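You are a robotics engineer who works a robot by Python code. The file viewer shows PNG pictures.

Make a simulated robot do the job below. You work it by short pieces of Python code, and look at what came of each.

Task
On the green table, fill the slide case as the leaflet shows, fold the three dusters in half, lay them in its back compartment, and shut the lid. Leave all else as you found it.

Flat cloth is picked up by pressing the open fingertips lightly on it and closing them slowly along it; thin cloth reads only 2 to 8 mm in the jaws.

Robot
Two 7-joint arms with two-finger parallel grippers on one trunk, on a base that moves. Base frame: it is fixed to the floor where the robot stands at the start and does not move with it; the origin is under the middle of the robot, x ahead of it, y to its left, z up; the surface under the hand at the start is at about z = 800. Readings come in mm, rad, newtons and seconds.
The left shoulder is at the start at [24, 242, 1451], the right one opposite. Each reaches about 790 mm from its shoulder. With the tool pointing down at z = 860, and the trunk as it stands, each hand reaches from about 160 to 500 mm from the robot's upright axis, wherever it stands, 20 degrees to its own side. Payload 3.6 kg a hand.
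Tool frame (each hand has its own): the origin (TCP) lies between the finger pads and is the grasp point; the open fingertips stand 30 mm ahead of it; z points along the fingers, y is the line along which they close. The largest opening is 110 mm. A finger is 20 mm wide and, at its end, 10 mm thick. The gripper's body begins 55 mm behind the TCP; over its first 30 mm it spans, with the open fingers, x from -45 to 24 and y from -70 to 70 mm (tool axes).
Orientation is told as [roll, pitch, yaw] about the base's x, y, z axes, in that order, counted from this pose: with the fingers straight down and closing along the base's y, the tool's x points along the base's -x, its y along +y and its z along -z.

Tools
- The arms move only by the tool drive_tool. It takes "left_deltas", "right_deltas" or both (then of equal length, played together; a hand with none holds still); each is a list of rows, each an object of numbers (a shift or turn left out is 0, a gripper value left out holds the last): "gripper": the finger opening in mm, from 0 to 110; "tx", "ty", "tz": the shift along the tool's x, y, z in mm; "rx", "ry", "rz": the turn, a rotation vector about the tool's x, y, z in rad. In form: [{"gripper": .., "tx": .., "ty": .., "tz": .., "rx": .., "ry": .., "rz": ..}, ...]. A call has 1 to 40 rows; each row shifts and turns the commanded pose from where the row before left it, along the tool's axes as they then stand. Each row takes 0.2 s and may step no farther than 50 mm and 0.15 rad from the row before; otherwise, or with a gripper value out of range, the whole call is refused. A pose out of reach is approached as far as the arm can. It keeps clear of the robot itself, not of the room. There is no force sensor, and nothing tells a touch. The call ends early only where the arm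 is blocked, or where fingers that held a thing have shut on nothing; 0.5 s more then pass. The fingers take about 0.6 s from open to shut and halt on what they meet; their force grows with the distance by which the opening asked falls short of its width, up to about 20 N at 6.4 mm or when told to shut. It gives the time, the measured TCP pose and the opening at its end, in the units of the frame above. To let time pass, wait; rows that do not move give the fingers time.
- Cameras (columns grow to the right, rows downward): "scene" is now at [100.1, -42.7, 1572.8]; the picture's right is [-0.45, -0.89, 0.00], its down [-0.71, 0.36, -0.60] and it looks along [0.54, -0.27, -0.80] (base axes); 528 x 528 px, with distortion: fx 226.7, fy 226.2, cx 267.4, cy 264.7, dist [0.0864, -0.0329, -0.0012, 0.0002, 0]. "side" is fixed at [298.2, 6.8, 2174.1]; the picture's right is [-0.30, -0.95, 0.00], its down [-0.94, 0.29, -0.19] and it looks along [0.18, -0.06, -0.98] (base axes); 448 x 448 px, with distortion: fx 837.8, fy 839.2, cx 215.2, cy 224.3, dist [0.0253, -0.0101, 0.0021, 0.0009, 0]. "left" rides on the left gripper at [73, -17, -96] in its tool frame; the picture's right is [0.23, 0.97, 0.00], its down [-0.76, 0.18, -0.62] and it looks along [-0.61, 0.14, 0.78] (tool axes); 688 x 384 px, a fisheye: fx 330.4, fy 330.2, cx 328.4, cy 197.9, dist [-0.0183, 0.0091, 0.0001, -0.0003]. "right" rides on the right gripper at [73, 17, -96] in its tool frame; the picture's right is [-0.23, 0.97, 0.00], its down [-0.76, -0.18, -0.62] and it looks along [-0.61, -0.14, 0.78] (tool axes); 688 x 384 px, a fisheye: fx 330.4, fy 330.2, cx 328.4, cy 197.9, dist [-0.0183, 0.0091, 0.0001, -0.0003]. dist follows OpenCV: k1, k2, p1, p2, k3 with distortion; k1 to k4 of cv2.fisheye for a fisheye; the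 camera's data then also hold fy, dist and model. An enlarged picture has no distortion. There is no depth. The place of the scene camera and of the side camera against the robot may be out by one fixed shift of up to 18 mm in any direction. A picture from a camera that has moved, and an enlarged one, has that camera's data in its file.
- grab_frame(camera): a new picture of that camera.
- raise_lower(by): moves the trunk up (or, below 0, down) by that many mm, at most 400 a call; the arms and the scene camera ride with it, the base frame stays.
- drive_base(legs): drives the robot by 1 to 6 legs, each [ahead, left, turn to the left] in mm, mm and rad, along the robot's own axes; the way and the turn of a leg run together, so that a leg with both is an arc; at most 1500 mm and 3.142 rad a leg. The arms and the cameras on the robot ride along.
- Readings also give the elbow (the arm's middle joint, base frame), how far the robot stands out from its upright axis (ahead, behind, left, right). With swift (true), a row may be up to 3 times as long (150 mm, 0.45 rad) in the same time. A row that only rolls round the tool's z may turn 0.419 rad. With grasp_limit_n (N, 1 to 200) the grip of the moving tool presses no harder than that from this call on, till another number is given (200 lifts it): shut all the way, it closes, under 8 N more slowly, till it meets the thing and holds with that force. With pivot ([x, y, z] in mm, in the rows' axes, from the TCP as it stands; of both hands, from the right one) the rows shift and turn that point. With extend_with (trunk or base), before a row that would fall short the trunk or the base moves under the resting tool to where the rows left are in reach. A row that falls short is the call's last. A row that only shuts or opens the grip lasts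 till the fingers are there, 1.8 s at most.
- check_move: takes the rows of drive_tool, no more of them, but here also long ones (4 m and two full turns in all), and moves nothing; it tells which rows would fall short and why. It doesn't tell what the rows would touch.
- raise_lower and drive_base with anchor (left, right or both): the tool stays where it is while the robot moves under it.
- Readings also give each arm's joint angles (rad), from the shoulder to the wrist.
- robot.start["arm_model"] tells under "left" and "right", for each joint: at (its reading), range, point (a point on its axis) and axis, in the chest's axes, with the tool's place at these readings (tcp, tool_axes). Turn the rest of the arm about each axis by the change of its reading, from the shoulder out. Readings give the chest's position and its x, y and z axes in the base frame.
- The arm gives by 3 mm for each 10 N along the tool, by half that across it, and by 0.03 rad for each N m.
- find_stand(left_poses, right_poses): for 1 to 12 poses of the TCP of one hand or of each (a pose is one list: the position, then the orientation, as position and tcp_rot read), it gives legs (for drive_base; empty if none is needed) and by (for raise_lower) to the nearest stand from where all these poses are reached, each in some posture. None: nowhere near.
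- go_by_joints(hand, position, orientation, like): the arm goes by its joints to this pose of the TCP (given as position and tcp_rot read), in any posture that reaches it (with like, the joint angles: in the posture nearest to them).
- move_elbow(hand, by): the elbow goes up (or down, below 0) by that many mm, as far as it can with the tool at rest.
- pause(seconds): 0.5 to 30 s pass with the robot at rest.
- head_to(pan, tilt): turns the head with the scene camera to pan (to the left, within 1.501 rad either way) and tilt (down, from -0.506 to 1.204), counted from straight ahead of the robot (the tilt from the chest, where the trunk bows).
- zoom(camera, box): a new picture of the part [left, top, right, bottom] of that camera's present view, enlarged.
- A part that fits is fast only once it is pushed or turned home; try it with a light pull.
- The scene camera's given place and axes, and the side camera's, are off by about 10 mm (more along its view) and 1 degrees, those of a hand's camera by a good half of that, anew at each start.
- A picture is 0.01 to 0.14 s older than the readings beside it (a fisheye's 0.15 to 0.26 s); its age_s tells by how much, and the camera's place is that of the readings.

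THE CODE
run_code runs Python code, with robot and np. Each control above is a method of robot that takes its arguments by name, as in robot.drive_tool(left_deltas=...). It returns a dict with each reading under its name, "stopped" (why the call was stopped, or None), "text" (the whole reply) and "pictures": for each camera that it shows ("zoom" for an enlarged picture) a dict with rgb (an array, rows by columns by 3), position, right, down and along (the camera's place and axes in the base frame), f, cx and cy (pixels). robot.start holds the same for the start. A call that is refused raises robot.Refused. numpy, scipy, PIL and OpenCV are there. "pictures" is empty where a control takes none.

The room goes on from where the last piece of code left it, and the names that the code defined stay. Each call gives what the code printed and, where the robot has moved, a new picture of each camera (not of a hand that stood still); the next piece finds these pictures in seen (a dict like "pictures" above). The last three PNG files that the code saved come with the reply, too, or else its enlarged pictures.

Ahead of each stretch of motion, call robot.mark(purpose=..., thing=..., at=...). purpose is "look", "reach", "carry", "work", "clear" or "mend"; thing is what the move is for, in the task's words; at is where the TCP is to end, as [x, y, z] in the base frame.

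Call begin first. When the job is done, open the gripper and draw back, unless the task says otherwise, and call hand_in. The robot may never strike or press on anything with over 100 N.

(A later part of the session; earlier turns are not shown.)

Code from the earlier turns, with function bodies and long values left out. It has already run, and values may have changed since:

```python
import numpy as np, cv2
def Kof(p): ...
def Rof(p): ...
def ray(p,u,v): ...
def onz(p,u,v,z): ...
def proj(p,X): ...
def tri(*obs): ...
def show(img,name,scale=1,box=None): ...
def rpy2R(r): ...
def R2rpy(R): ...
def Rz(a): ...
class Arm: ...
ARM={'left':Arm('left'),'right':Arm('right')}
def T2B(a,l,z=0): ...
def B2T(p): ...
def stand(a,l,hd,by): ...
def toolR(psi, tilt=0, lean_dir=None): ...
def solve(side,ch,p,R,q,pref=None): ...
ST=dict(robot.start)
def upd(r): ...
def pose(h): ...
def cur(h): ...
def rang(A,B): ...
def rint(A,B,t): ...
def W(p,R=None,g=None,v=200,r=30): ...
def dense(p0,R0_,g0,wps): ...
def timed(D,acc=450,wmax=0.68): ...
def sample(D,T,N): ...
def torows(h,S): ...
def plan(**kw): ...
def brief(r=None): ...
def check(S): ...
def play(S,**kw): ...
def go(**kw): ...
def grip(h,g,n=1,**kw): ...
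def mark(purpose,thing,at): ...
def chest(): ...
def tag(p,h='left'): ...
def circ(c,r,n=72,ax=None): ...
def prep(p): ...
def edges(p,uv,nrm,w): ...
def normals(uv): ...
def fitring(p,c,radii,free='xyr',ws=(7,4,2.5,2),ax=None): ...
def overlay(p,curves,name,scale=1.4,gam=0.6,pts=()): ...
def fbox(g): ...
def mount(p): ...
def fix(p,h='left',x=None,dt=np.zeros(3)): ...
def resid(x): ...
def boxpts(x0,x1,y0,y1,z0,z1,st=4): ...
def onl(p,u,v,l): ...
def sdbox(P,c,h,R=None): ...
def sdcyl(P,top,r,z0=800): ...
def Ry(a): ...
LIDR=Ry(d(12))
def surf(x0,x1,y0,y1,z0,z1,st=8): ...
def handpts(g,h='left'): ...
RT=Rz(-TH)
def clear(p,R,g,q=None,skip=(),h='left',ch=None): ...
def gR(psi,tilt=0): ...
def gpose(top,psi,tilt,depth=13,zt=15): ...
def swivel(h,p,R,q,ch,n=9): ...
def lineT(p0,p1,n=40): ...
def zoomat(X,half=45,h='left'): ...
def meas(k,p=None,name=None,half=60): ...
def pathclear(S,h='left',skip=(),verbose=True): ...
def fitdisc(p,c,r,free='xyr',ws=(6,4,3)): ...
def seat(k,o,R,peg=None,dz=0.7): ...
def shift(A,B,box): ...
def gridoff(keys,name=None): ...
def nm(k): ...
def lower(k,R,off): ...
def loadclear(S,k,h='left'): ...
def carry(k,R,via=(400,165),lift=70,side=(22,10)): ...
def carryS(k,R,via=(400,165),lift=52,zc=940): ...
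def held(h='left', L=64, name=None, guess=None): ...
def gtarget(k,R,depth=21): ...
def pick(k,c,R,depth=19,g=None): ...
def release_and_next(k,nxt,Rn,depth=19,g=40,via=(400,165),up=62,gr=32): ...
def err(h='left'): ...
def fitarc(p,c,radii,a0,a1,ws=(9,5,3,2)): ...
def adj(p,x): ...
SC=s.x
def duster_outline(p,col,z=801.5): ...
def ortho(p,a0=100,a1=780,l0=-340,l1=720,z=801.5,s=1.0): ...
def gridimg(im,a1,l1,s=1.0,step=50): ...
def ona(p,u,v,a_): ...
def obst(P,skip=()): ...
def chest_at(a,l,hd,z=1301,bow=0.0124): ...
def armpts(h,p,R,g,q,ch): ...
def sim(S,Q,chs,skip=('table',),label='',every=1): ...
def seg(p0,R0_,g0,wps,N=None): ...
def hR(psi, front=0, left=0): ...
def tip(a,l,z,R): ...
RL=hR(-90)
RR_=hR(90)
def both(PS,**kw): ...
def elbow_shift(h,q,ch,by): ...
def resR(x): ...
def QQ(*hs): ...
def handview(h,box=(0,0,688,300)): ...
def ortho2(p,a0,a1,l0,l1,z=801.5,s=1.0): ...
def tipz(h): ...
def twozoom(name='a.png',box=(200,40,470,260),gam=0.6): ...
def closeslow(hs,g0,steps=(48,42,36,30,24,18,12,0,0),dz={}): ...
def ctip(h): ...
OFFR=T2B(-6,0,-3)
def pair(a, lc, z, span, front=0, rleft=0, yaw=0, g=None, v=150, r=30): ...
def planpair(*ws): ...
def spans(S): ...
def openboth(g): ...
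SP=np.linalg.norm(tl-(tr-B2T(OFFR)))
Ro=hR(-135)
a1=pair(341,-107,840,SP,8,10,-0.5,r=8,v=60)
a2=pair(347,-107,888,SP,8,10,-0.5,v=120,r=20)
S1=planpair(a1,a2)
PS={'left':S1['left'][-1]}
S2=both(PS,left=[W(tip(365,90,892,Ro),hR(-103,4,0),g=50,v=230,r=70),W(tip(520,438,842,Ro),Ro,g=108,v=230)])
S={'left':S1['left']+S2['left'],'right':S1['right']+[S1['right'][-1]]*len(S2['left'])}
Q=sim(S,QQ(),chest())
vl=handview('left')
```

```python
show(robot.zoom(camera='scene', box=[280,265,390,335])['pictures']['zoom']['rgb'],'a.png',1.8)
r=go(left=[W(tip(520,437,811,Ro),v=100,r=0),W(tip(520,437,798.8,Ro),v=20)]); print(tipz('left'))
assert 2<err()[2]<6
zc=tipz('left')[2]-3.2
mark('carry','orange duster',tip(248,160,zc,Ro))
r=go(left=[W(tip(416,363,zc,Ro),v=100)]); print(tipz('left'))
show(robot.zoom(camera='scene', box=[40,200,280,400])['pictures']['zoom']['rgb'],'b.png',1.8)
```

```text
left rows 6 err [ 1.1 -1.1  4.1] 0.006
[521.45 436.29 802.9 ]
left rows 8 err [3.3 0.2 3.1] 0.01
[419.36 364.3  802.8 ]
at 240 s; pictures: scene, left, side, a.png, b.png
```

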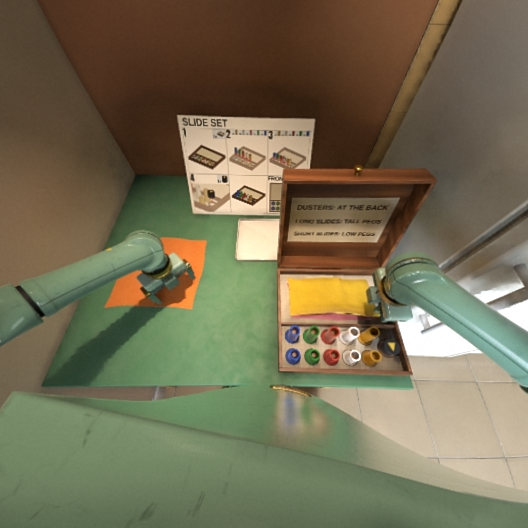

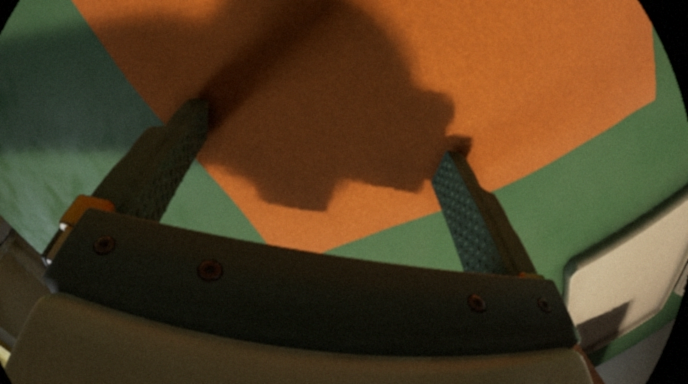

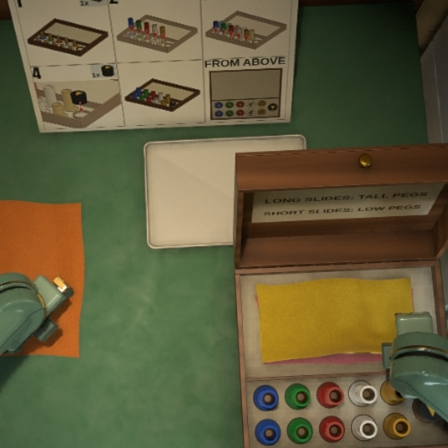

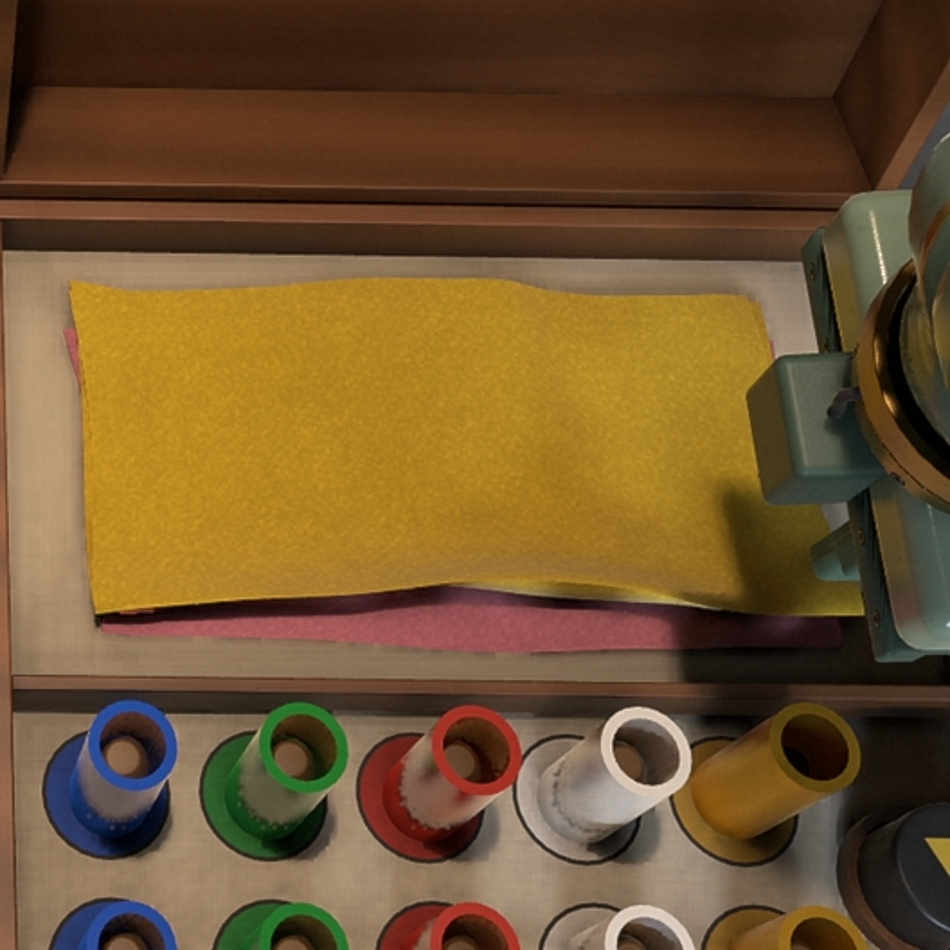

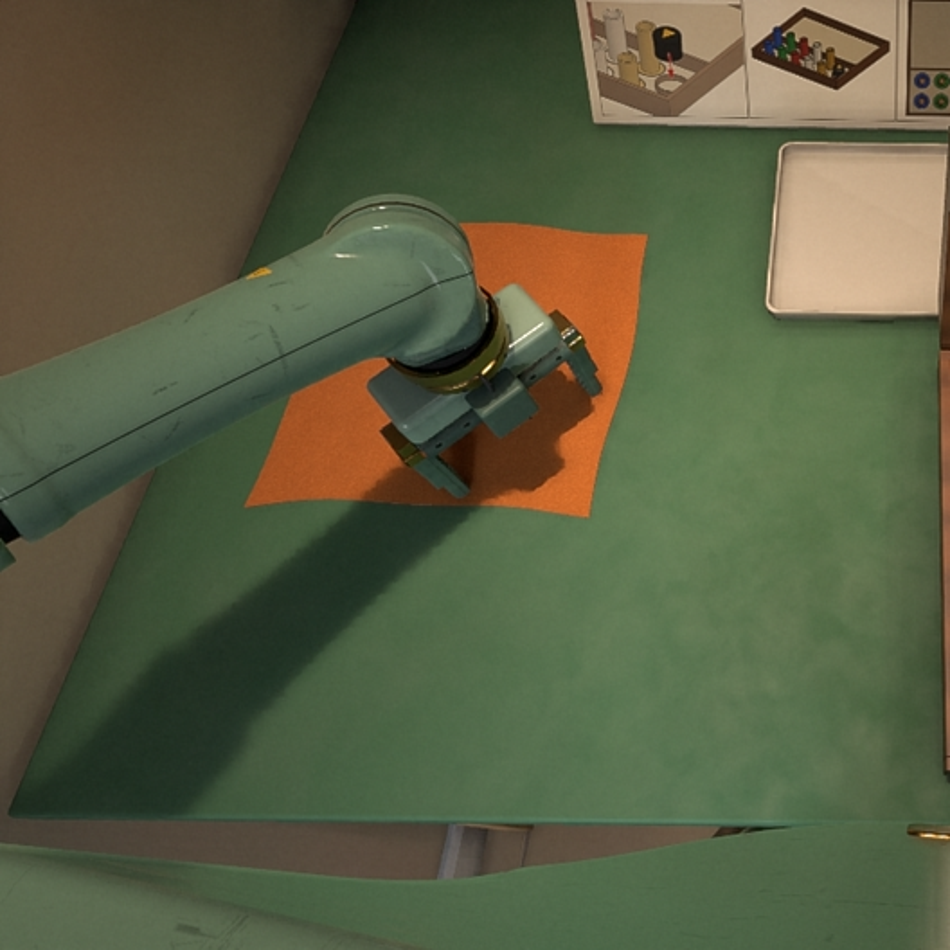

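```python
zc=zc-0.4
S=plan(left=[W(tip(312,290,zc,Ro),v=120,r=50),W(tip(252,161,zc-0.3,Ro),v=120)]); sim(S,QQ('left'),chest()); check(S)
r=play(S); print(tipz('left'))
mark('reach','orange duster',tip(320,310,800,RL))
S=plan(left=[W(tip(254,164,835,Ro),v=100,r=15),W(tip(320,311,845,RL),RL,g=40,v=200)],
       right=[W(tip(345,-80,910,hR(90,4,5))+OFFR,hR(90,4,5),g=40,v=220,r=50),W(tip(316,62,900,RR_)+OFFR,RR_,v=220,r=40),W(tip(315,124,848,RR_)+OFFR,RR_,g=40,v=200)])
Q=sim(S,QQ(),chest()); check(S)
```

```text
N 13 ikerr 0.0 hands 1000000000 {'l:wall': 68, 'l:rim': 56, 'l:slides': 77}
    left [ 0.12  0.48 -0.98  1.87  0.91 -1.83 -0.6 ] elb [ 135.  422. 1064.]
13 rows: every row is in reach
left rows 13 err [2.2 1.4 2.9] 0.01
[253.95 163.19 801.9 ]
 N 10 ikerr 0.0 hands 89 {'l:wall': 63, 'l:rim': 57, 'l:slides': 79, 'r:fridge': 60, 'r:rim': 53, 'r:slides': 26}
    left [-0.02  0.79 -0.55  1.99  1.16 -1.77 -0.16] elb [ 122.  515. 1118.]
    right [ 0.55 -0.16 -1.26  1.26  1.06 -1.92  0.1 ] elb [ 155. -120. 1089.]
10 rows: every row is in reach
at 243 s; pictures: scene, left, side
```

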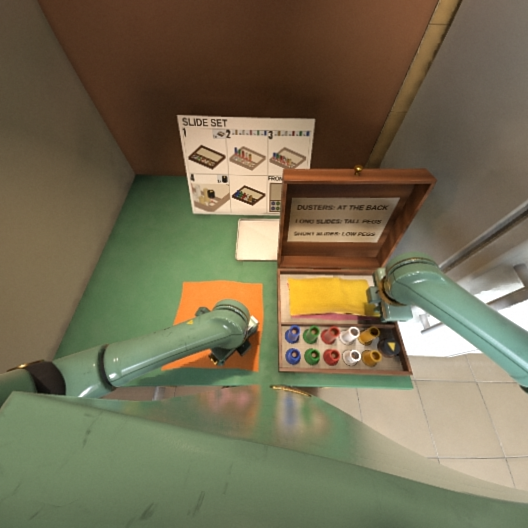

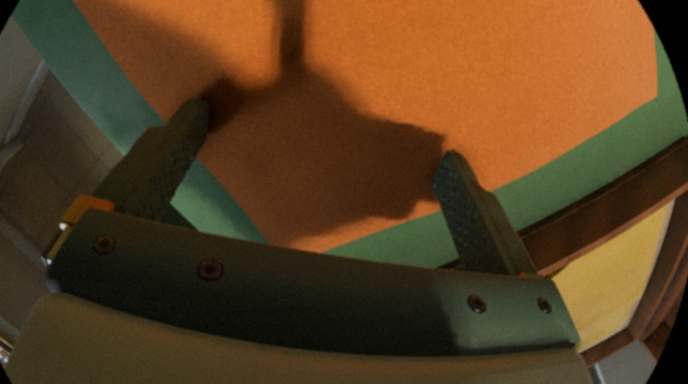

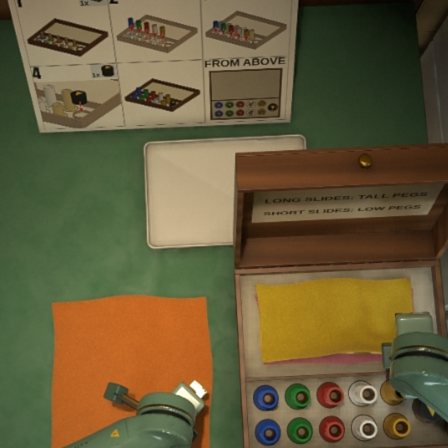

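```python
r=play(S); brief()
vl=handview('left'); vr=handview('right')
gridimg(ortho2(vl,140,480,60,420,s=0.4),480,420,0.4,20).save('a.png')
gridimg(ortho2(vr,140,480,20,380,z=798.5,s=0.4),480,380,0.4,20).save('b.png')
```

```text
left rows 10 err [ 1.1 -0.3  1.4] 0.005
right rows 10 err [-0.4 -1.  -0.1] 0.002
left T [321.1 311.  876.4] rpy [-0.    0.   -1.84] g 39.4 q [-0.02  0.8  -0.55  1.99  1.17 -1.78 -0.16] elbT [ 124.  516. 1119.]
right T [308.9 122.9 874.9] rpy [0.   0.   1.31] g 38.8 q [ 0.56 -0.15 -1.26  1.27  1.07 -1.92  0.11] elbT [ 156. -122. 1089.]
t 245.7 stopped None chest [30.3, 69.0, 1349.8] base [17.4, 75.4, -0.443]
at 246 s; pictures: scene, right, left, side, a.png, b.png
```

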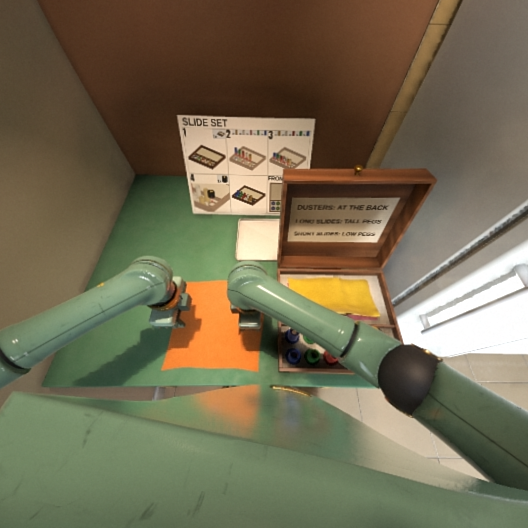

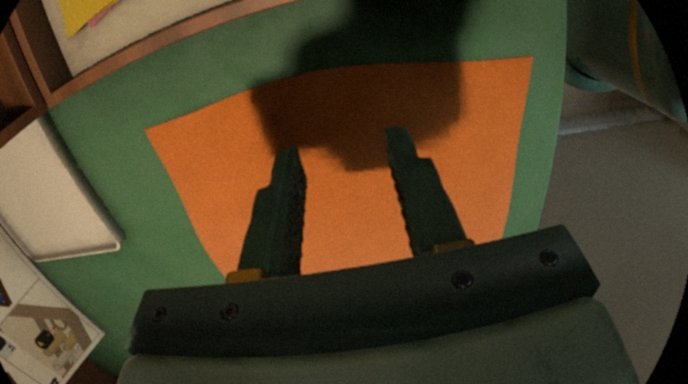

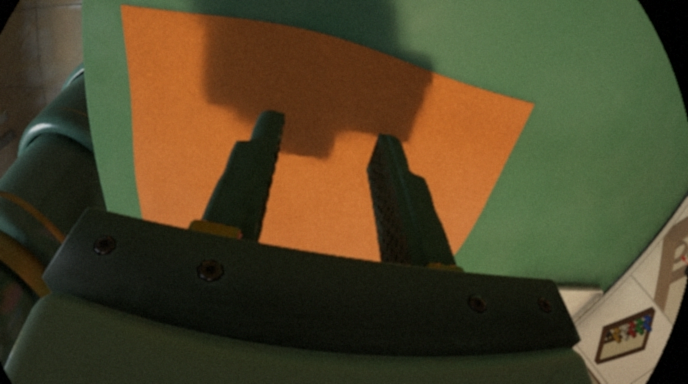

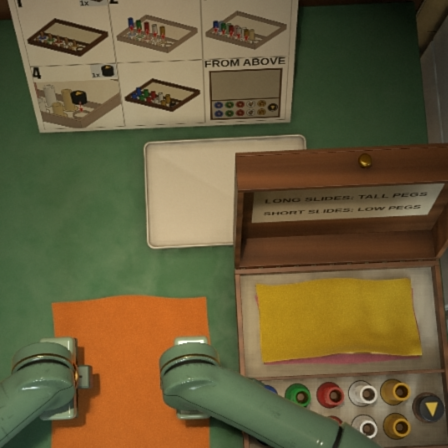

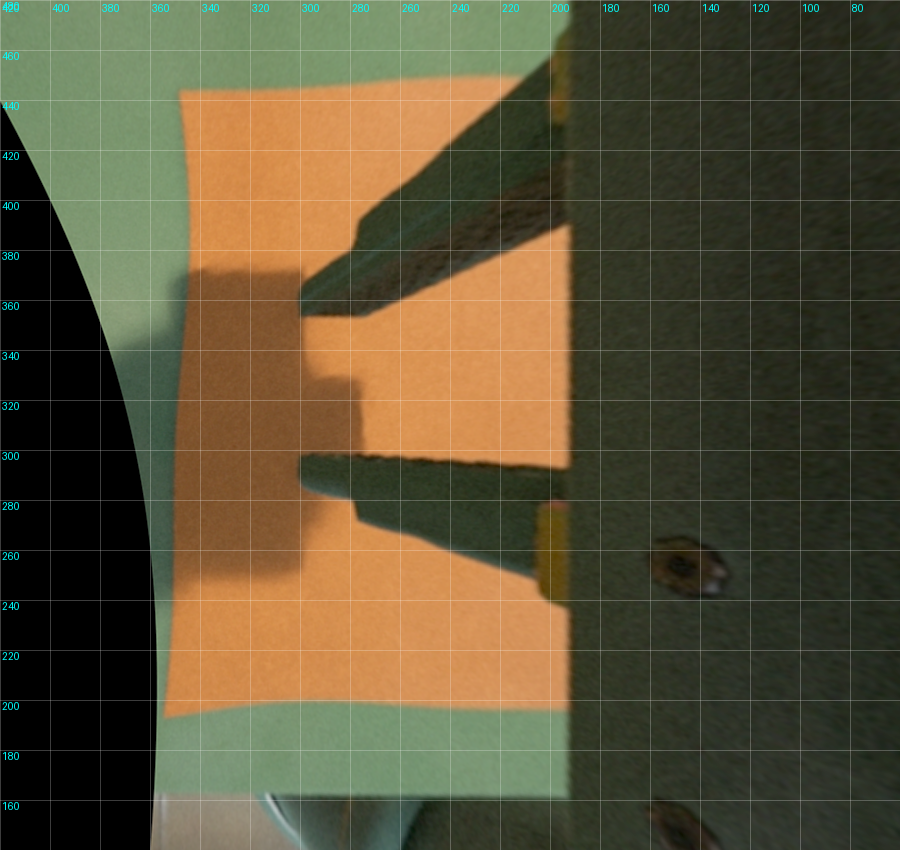

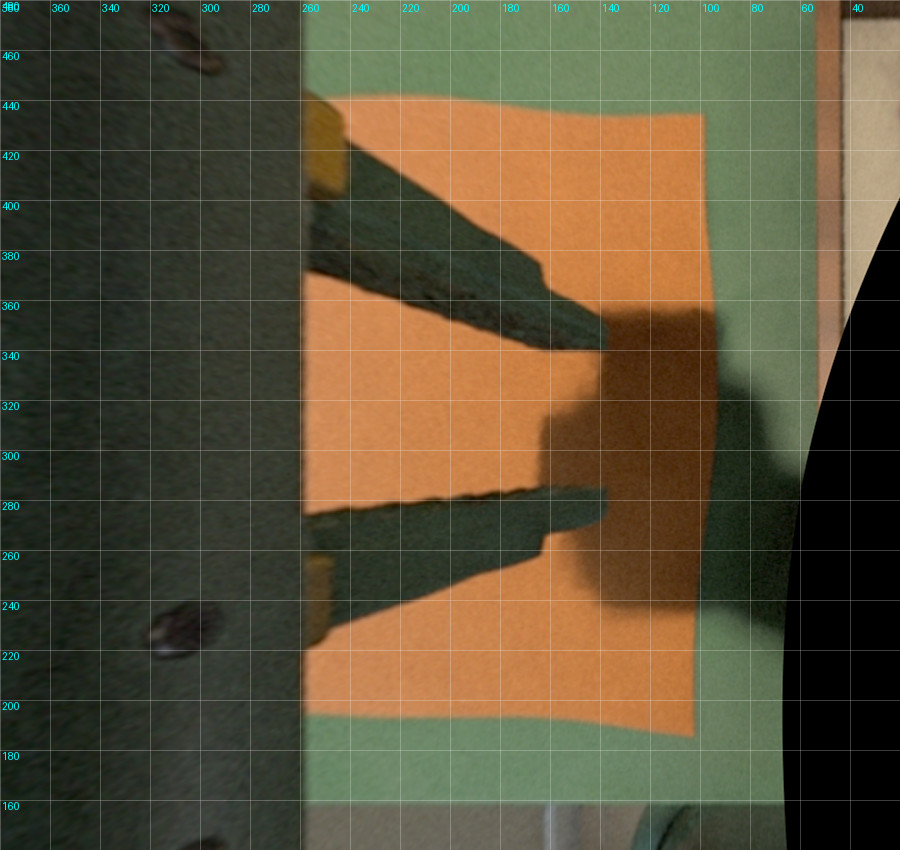

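```python
zL,zR=798.8,796.6
gl=(320.8,315); gr=(312.3,127.5)
mark('reach','orange duster',tip(*gl,zL,RL))
r=go(left=[W(tip(*gl,zL+9,RL),g=40,v=100,r=0),W(tip(*gl,zL,RL),v=20)],right=[W(tip(*gr,zR+9,RR_),g=40,v=100,r=0),W(tip(*gr,zR,RR_),v=20)])
print(tipz('left'),tipz('right')); assert err('left')[2]>2 and err('right')[2]>1
mark('work','orange duster',tip(*gl,zL,RL))
r=closeslow(['left','right'],40,steps=(33,26,19,12,0))
twozoom('a.png',(270,40,410,170),0.6)
```

```text
left rows 5 err [1.4 0.4 3.3] 0.005
right rows 5 err [ 0.  -0.2  2.2] 0.004
[322.06 315.8  802.1 ] [312.43 127.29 798.8 ]
left width 3.0 tip [322.38 314.84 802.  ]
right width 2.8 tip [312.43 127.34 798.8 ]
None
at 254 s; pictures: scene, right, left, side, a.png
```

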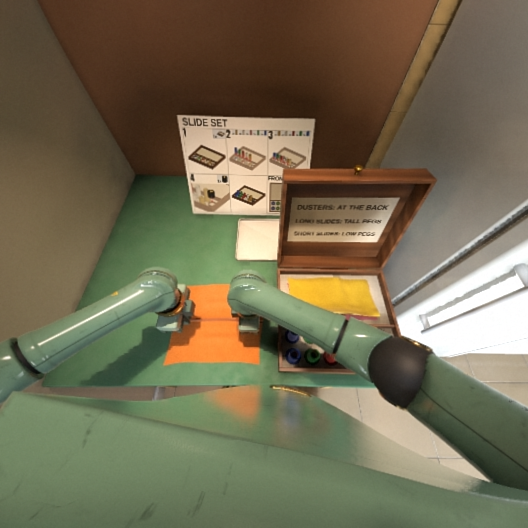

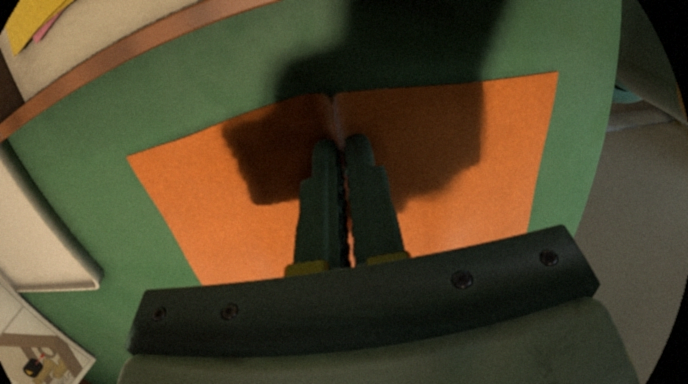

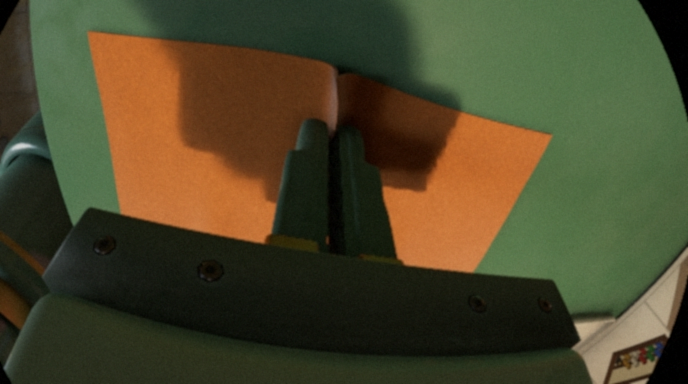

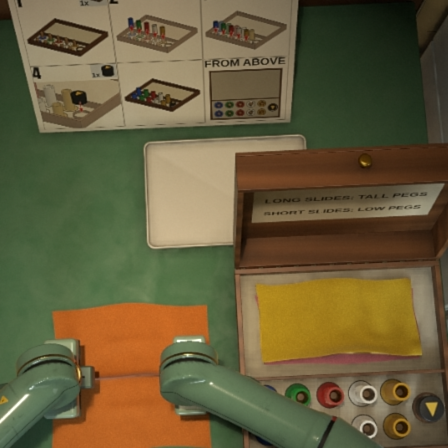

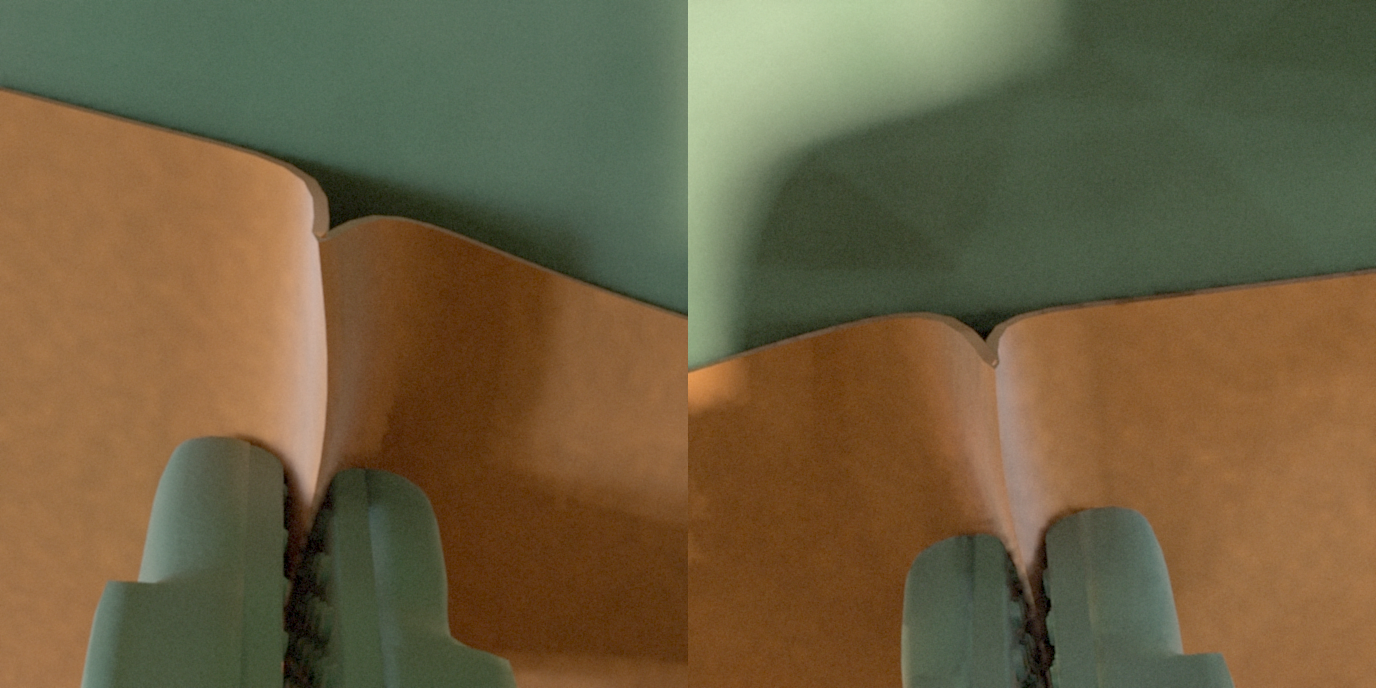

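```python
tl,tr=ctip('left'),ctip('right'); SP=np.linalg.norm(tl-(tr-B2T(OFFR))); print(SP)
mark('work','orange duster',tip(*(tl+[25,-40,158]),RL))
S=plan(left=[W(tip(*(tl+[0,-5,95]),RL),v=100,r=40),W(tip(*(tl+[25,-40,158]),RL),v=120)],right=[W(tip(*(tr+[0,-5,95]),RR_),v=100,r=40),W(tip(*(tr+[25,-40,158]),RR_),v=120)])
Q=sim(S,QQ(),chest())
r=play(S); print(ST['left_gripper_width'],ST['right_gripper_width'],B2T(ST['left_elbow'])); assert min(ST['left_gripper_width'],ST['right_gripper_width'])>1.8 and not ST['stopped']
twozoom('a.png',(170,0,490,260))
mark('carry','orange duster',pair(344,-107,825,SP,10,10)[0]['p'])
S=planpair(pair(408,90,964,SP,6,4,-0.5,r=70,v=170),pair(434,-107,960,SP,12,10,-0.5,r=35,v=170),pair(460,-107,945,SP,12,10,-0.5,v=90))
spans(S); sim(S,QQ(),chest()); check(S)
```

```text
187.5183724332098
 N 9 ikerr 0.0 hands 90 {'l:wall': 53, 'r:rim': 67, 'r:slides': 51}
    left [ 0.27  0.84 -0.61  2.2   1.61 -2.22  0.27] elb [ 185.  513. 1139.]
    right [ 0.73 -0.06 -1.18  1.57  1.51 -2.35  0.42] elb [ 197. -159. 1117.]
left rows 9 err [ 0.3 -0.1  1. ] 0.006
right rows 9 err [-0.8 -0.7 -0.3] 0.004
2.2 2.4 [ 185.63  512.3  1139.1 ]
span 187.3 188.1
 N 12 ikerr 0.0 hands 52 {'l:lid': 37, 'l:wall': 75, 'r:lid': 60, 'r:fridge': 35}
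    left [ 0.77 -0.01 -0.99  1.35  1.11 -2.07  0.25] elb [ 286.  244. 1128.]
    right [ 0.76  0.47 -0.95  1.58  1.21 -1.97 -0.3 ] elb [ 165. -321. 1142.]
12 rows: every row is in reach
at 258 s; pictures: scene, right, left, side, a.png
```

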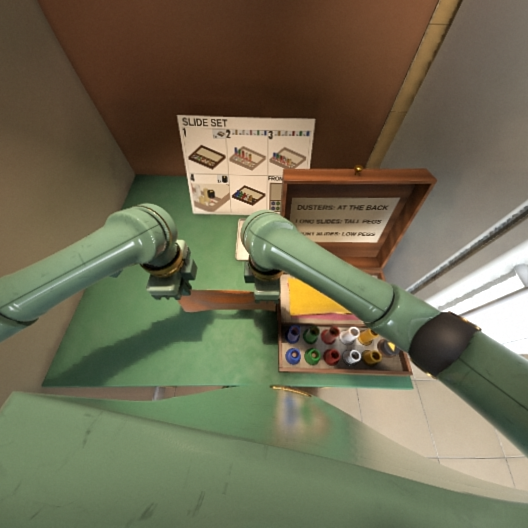

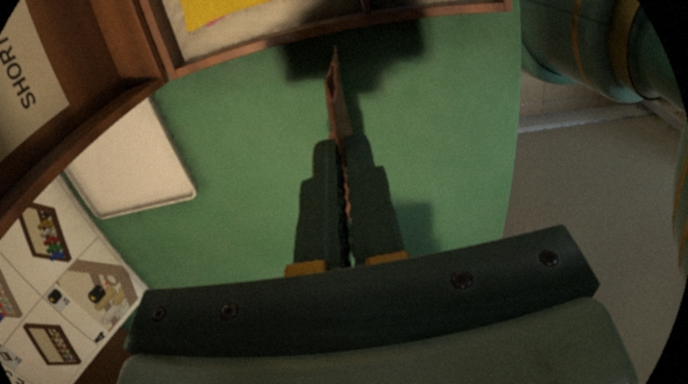

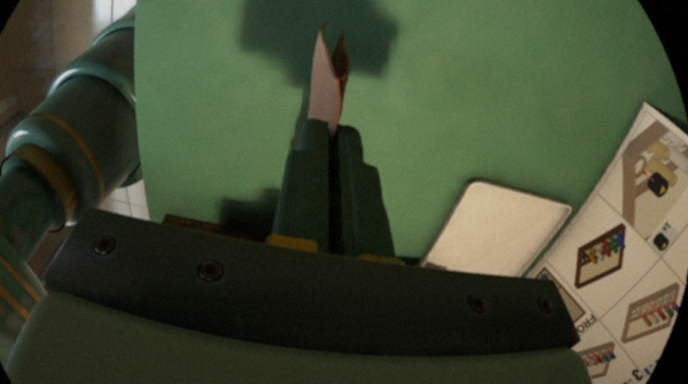

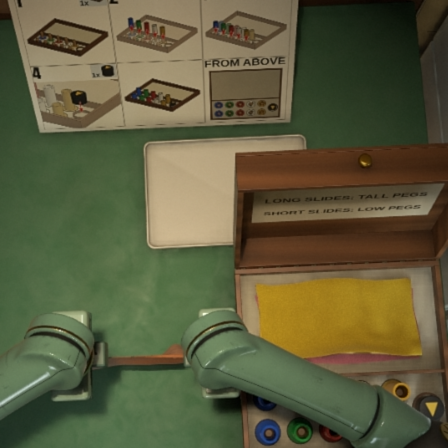

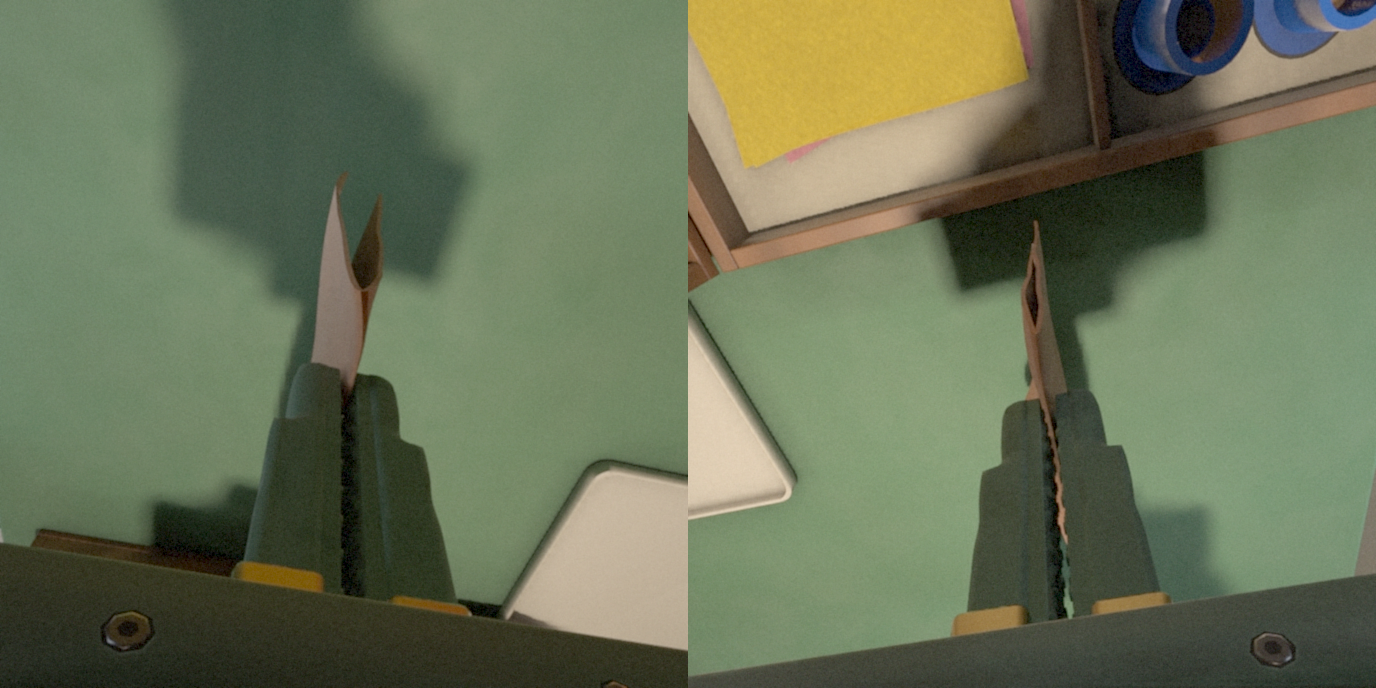

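```python
r=play(S); assert not ST['stopped']
twozoom('b.png',(170,0,490,260))
S=planpair(pair(456,-107,926,SP,12,10,-0.5,r=8,v=60),pair(428,-107,904,SP,12,10,-0.5,r=15,v=60),pair(344,-107,825,SP,10,10,-0.5,v=70))
sim(S,QQ(),chest())
r=play(S)
twozoom('a.png',(100,0,560,300))
show(robot.zoom(camera='side', box=[235,260,448,400])['pictures']['zoom']['rgb'],'c.png',2)
```

```text
left rows 12 err [-0.1 -1.   0.3] 0.004
right rows 12 err [-0.1 -1.4 -0.6] 0.002
 N 14 ikerr 0.0 hands 52 {'l:lid': 37, 'l:rim': 24, 'l:slides': 25, 'r:lid': 65, 'r:fridge': 35, 'r:rim': 15, 'r:slides': 20}
    left [ 0.53  0.03 -1.2   1.37  0.86 -1.81  0.32] elb [ 223.  262. 1077.]
    right [ 0.46  0.6  -1.08  1.69  0.92 -1.68 -0.28] elb [  82. -341. 1106.]
left rows 14 err [-0.3 -0.2 -0.3] 0.009
right rows 14 err [-0.3 -0.7  0. ] 0.001
at 265 s; pictures: scene, right, left, side, b.png, a.png, c.png
```

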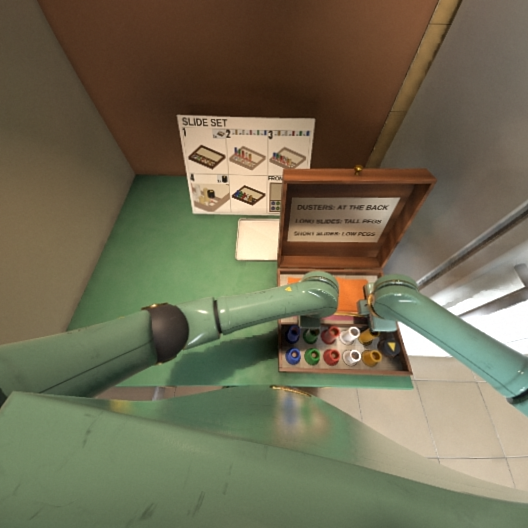

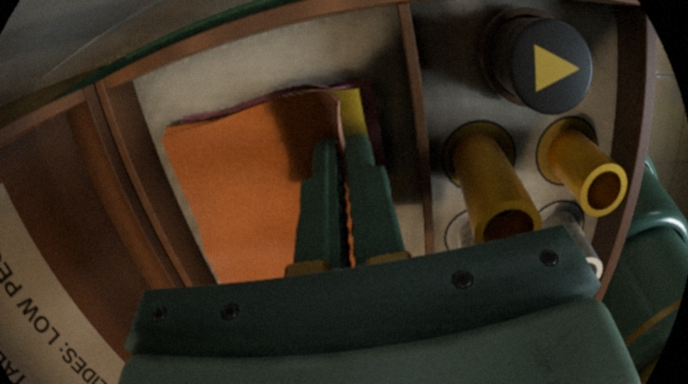

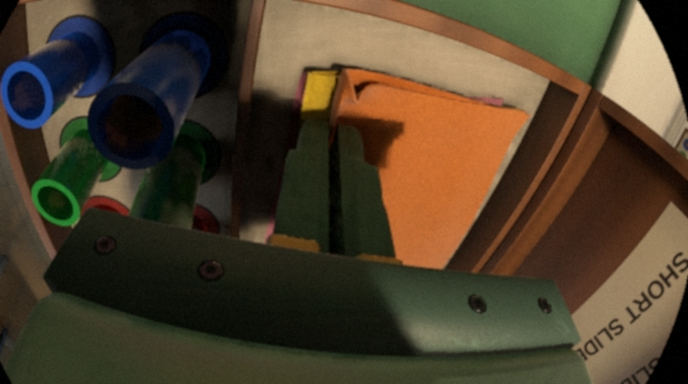

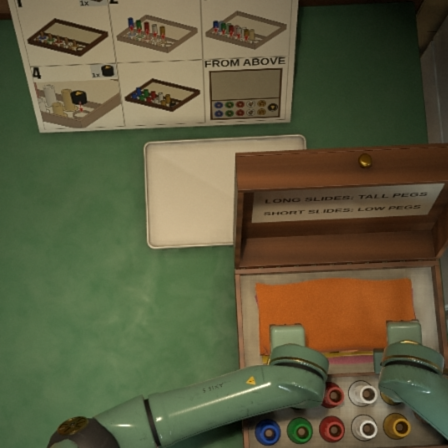

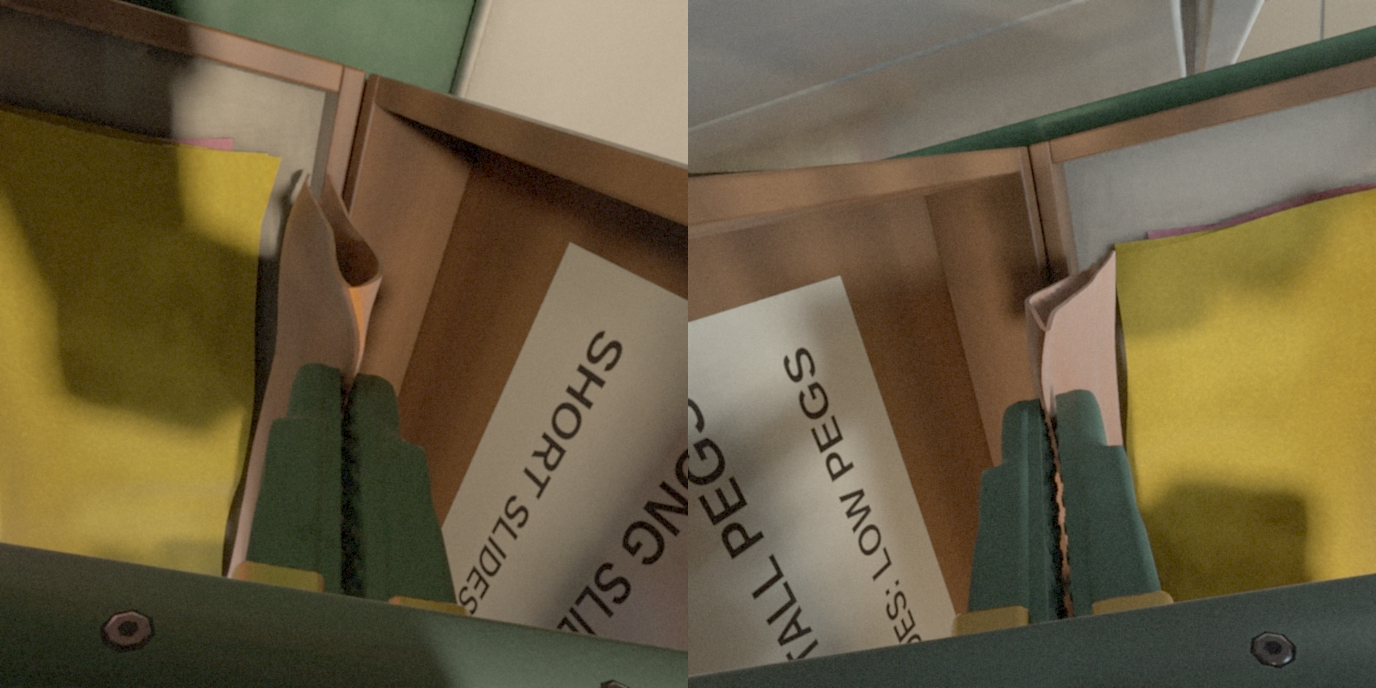

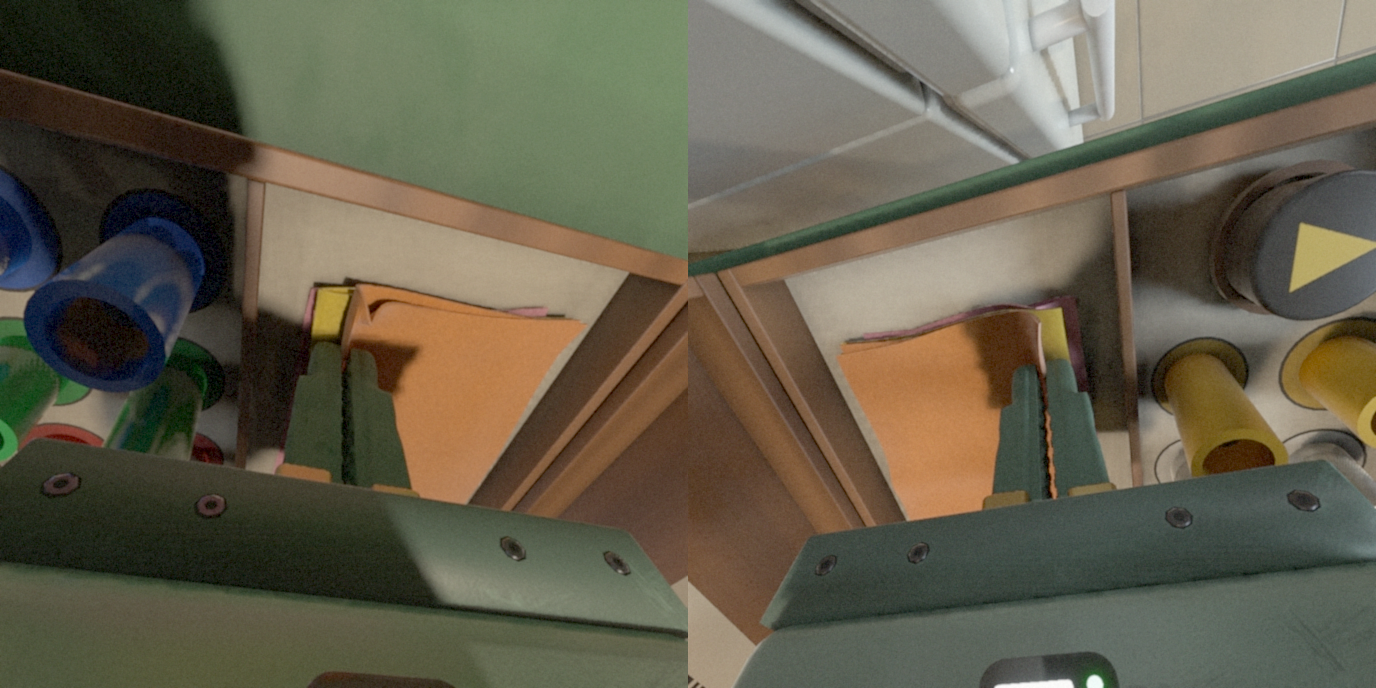

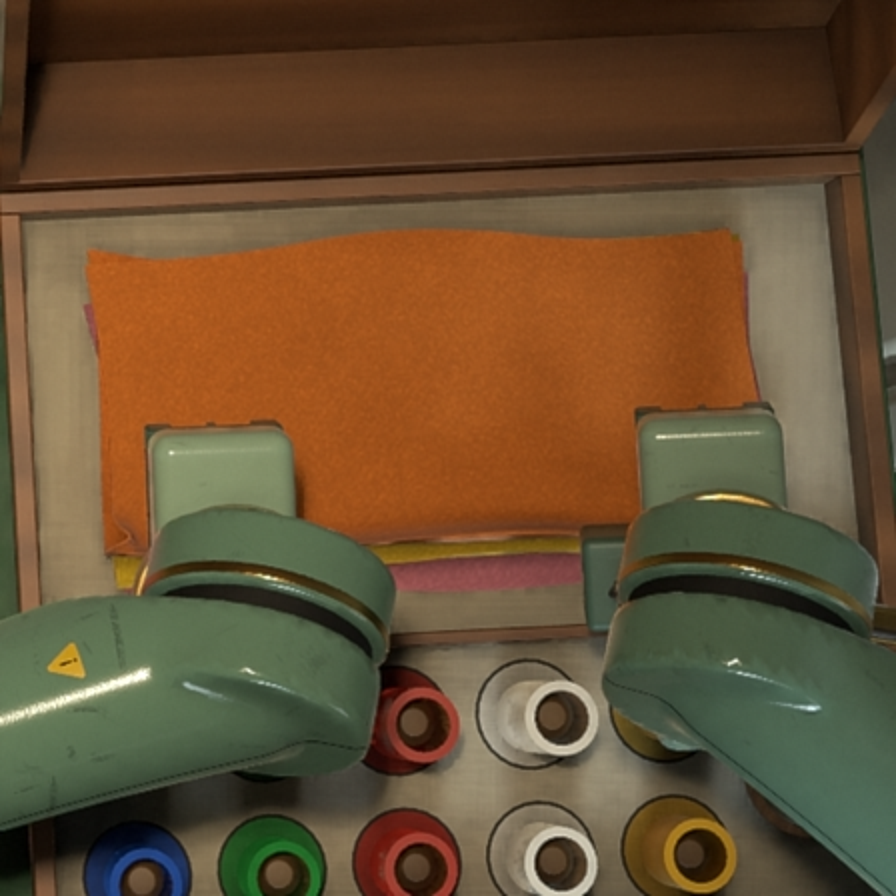

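```python
print(brief())
P1=pair(341,-107,843,SP,8,10,-0.5,r=8,v=60); P2=pair(347,-107,890,SP,8,10,-0.5,v=120,r=20)
```

```text
left T [339.4 -13.5 854.2] rpy [ 0.17  0.01 -1.84] g 2.2 q [ 0.52  0.02 -1.19  1.36  0.85 -1.81  0.31] elbT [ 221.  260. 1077.]
right T [ 331.8 -196.4  851.1] rpy [-0.17  0.17  1.3 ] g 2.4 q [ 0.46  0.6  -1.07  1.69  0.92 -1.68 -0.28] elbT [  81. -342. 1106.]
t 265.5 stopped None chest [30.5, 68.6, 1349.3] base [17.4, 75.3, -0.443]
None
at 265 s; pictures: none, as the robot has not moved
```

```python
mark('clear','orange duster',P2[0]['p'])
openboth(20)
S=planpair(P1,P2)
sim(S,QQ(),chest())
play(S); brief()
```

```text
20.2 19.6 None
 N 5 ikerr 0.0 hands 52 {'l:rim': 15, 'l:slides': 23, 'r:fridge': 50, 'r:rim': 7, 'r:slides': 14}
    left [ 0.53  0.02 -1.08  1.55  1.05 -2.13  0.43] elb [ 227.  260. 1079.]
    right [ 0.52  0.63 -1.01  1.86  1.15 -1.96 -0.15] elb [  93. -354. 1120.]
left rows 5 err [-0.   0.1  0.1] 0.007
right rows 5 err [-0.6 -0.4 -0.5] 0.002
left T [343.6 -13.1 919.8] rpy [ 0.14  0.01 -1.85] g 20.2 q [ 0.53  0.02 -1.08  1.55  1.04 -2.14  0.43] elbT [ 227.  259. 1079.]
right T [ 335.5 -196.2  915.8] rpy [-0.14  0.17  1.3 ] g 19.6 q [ 0.52  0.64 -1.02  1.86  1.15 -1.95 -0.15] elbT [  92. -354. 1121.]
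t 267.6 stopped None chest [30.5, 68.6, 1349.2] base [17.4, 75.3, -0.443]
at 268 s; pictures: scene, right, left, side
```

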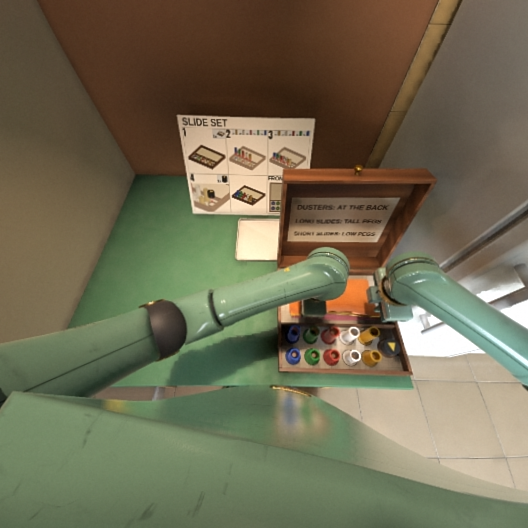

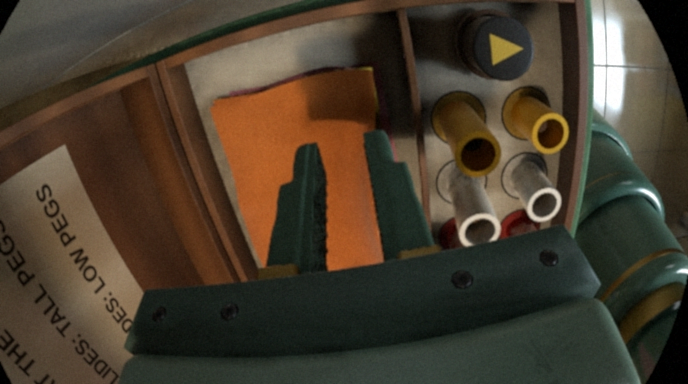

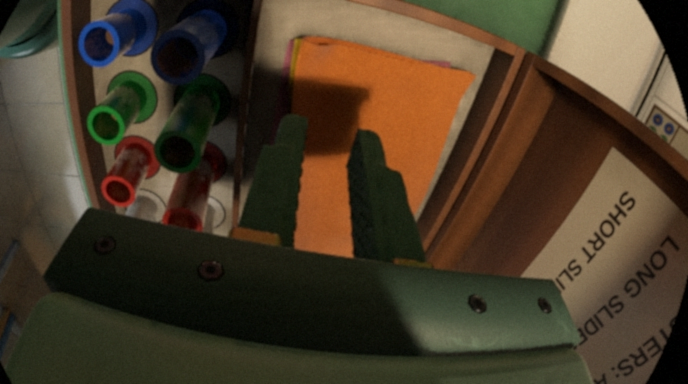

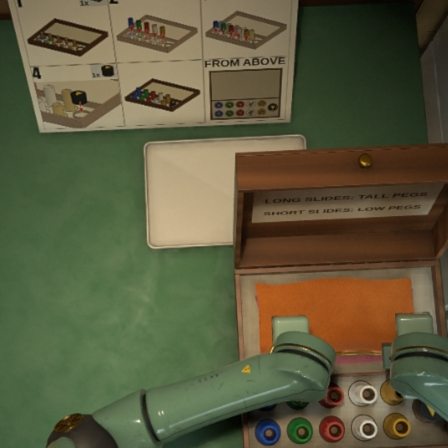

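```python
z1=robot.zoom(camera='side',box=[235,260,448,448])['pictures']['zoom']
z2=robot.zoom(camera='scene',box=[270,150,450,270])['pictures']['zoom']
z3=robot.zoom(camera='side',box=[195,45,305,130])['pictures']['zoom']
```

```text
at 268 s; pictures: 390_zoom.png, 391_zoom.png, 392_zoom.png
```

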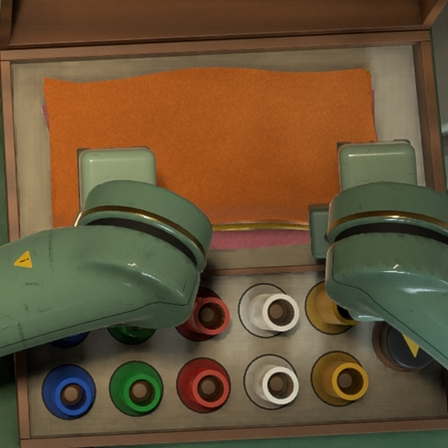

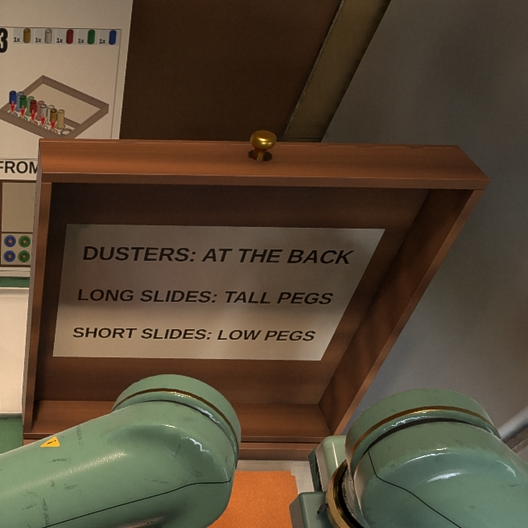

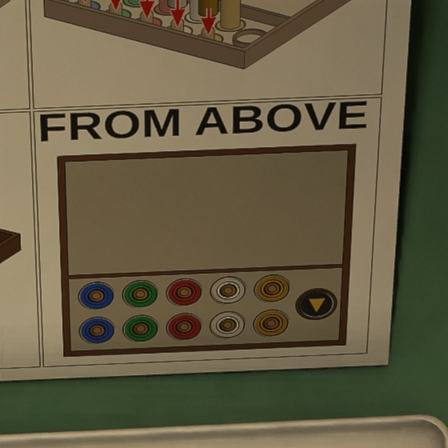

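```python
ks=robot.zoom(camera='scene',box=[338,150,382,194])['pictures']['zoom']
kd=robot.zoom(camera='side',box=[328,124,402,198])['pictures']['zoom']
print(ks['rgb'].shape,kd['rgb'].shape,ks['f'],kd['f'])
print(LIDR, SC)
```

```text
(528, 528, 3) (448, 448, 3) 2787.5 5080.6
[[ 0.98  0.    0.21]
 [ 0.    1.    0.  ]
 [-0.21  0.    0.98]] [-16.5    0.99  -6.9    0.03   0.01  -0.  ]
at 268 s; pictures: 393_zoom.png, 394_zoom.png
```

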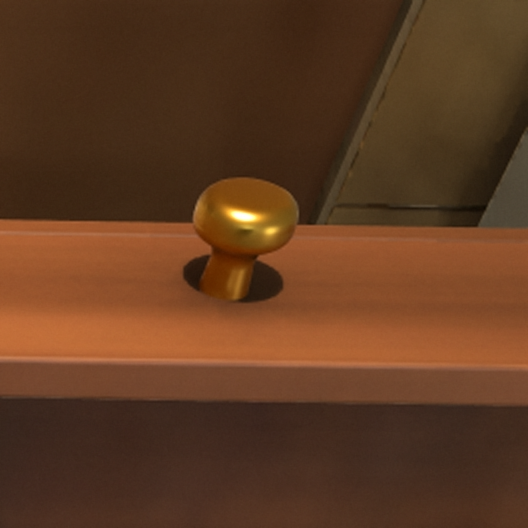

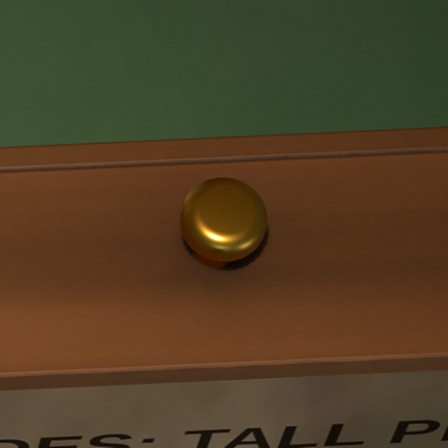

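```python
ksa=adj(ks,SC)
kda=dict(kd); kda['position']=kd['position']+T2B(6,4,0)
X,e=tri((ksa,246,216),(kda,224,220)); print(B2T(X).round(1),e)
print('dia',104/ks['f']*np.linalg.norm(X-ksa['position']),87/kd['f']*np.linalg.norm(X-kda['position']))
lk=B2T(X)[1]
for nm,uv in dict(head=(246,216),stembase=(224,291),rim_out=(215,362),rim_in=(205,400),top_edge=(250,222),top_line=(250,234)).items():
    print(nm,onl(ksa,*uv,lk).round(1))
z2a=adj(z2,SC)
for nm,uv,l_ in (('L rim top',(39,170),48),('R rim top',(490,177),-282),('L out',(39,139),48),('R out',(459,146),-282)):
    print(nm,onl(z2a,*uv,l_).round(1), onz(z2a,*uv,1121 if 'rim' in nm else 1109)@RT.T)
for nm,uv,z_ in (('rim',(224,363),1121),('out',(224,137),1109),('line',(224,159),1111),('head',(224,220),1135)):
    print(nm,B2T(onz(kda,*uv,z_)).round(1))
```

```text
[ 570.4 -114.8 1135.1] [1.8, 1.8]
dia 22.639618025701374 18.741716925378977
head [ 574.9 -114.8 1132.2]
stembase [ 571.5 -114.8 1118.1]
rim_out [ 563.  -114.8 1108.3]
rim_in [ 560.7 -114.8 1101.2]
top_edge [ 572.1 -114.8 1132.9]
top_line [ 570.1 -114.8 1131.8]
L rim top [ 670.8   48.  1025.5] [ 547.63   57.07 1121.  ]
R rim top [ 544.7 -282.  1126.3] [ 551.55 -287.81 1121.  ]
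L out [ 706.    48.  1034.5] [ 601.75   55.22 1109.  ]
R out [ 595.6 -282.  1115.8] [ 605.26 -289.29 1109.  ]
rim [ 542.2 -116.8 1121. ]
out [ 595.5 -123.1 1109. ]
line [ 590.  -122.3 1111. ]
head [ 569.9 -116.5 1135. ]
at 268 s; pictures: none, as the robot has not moved
```

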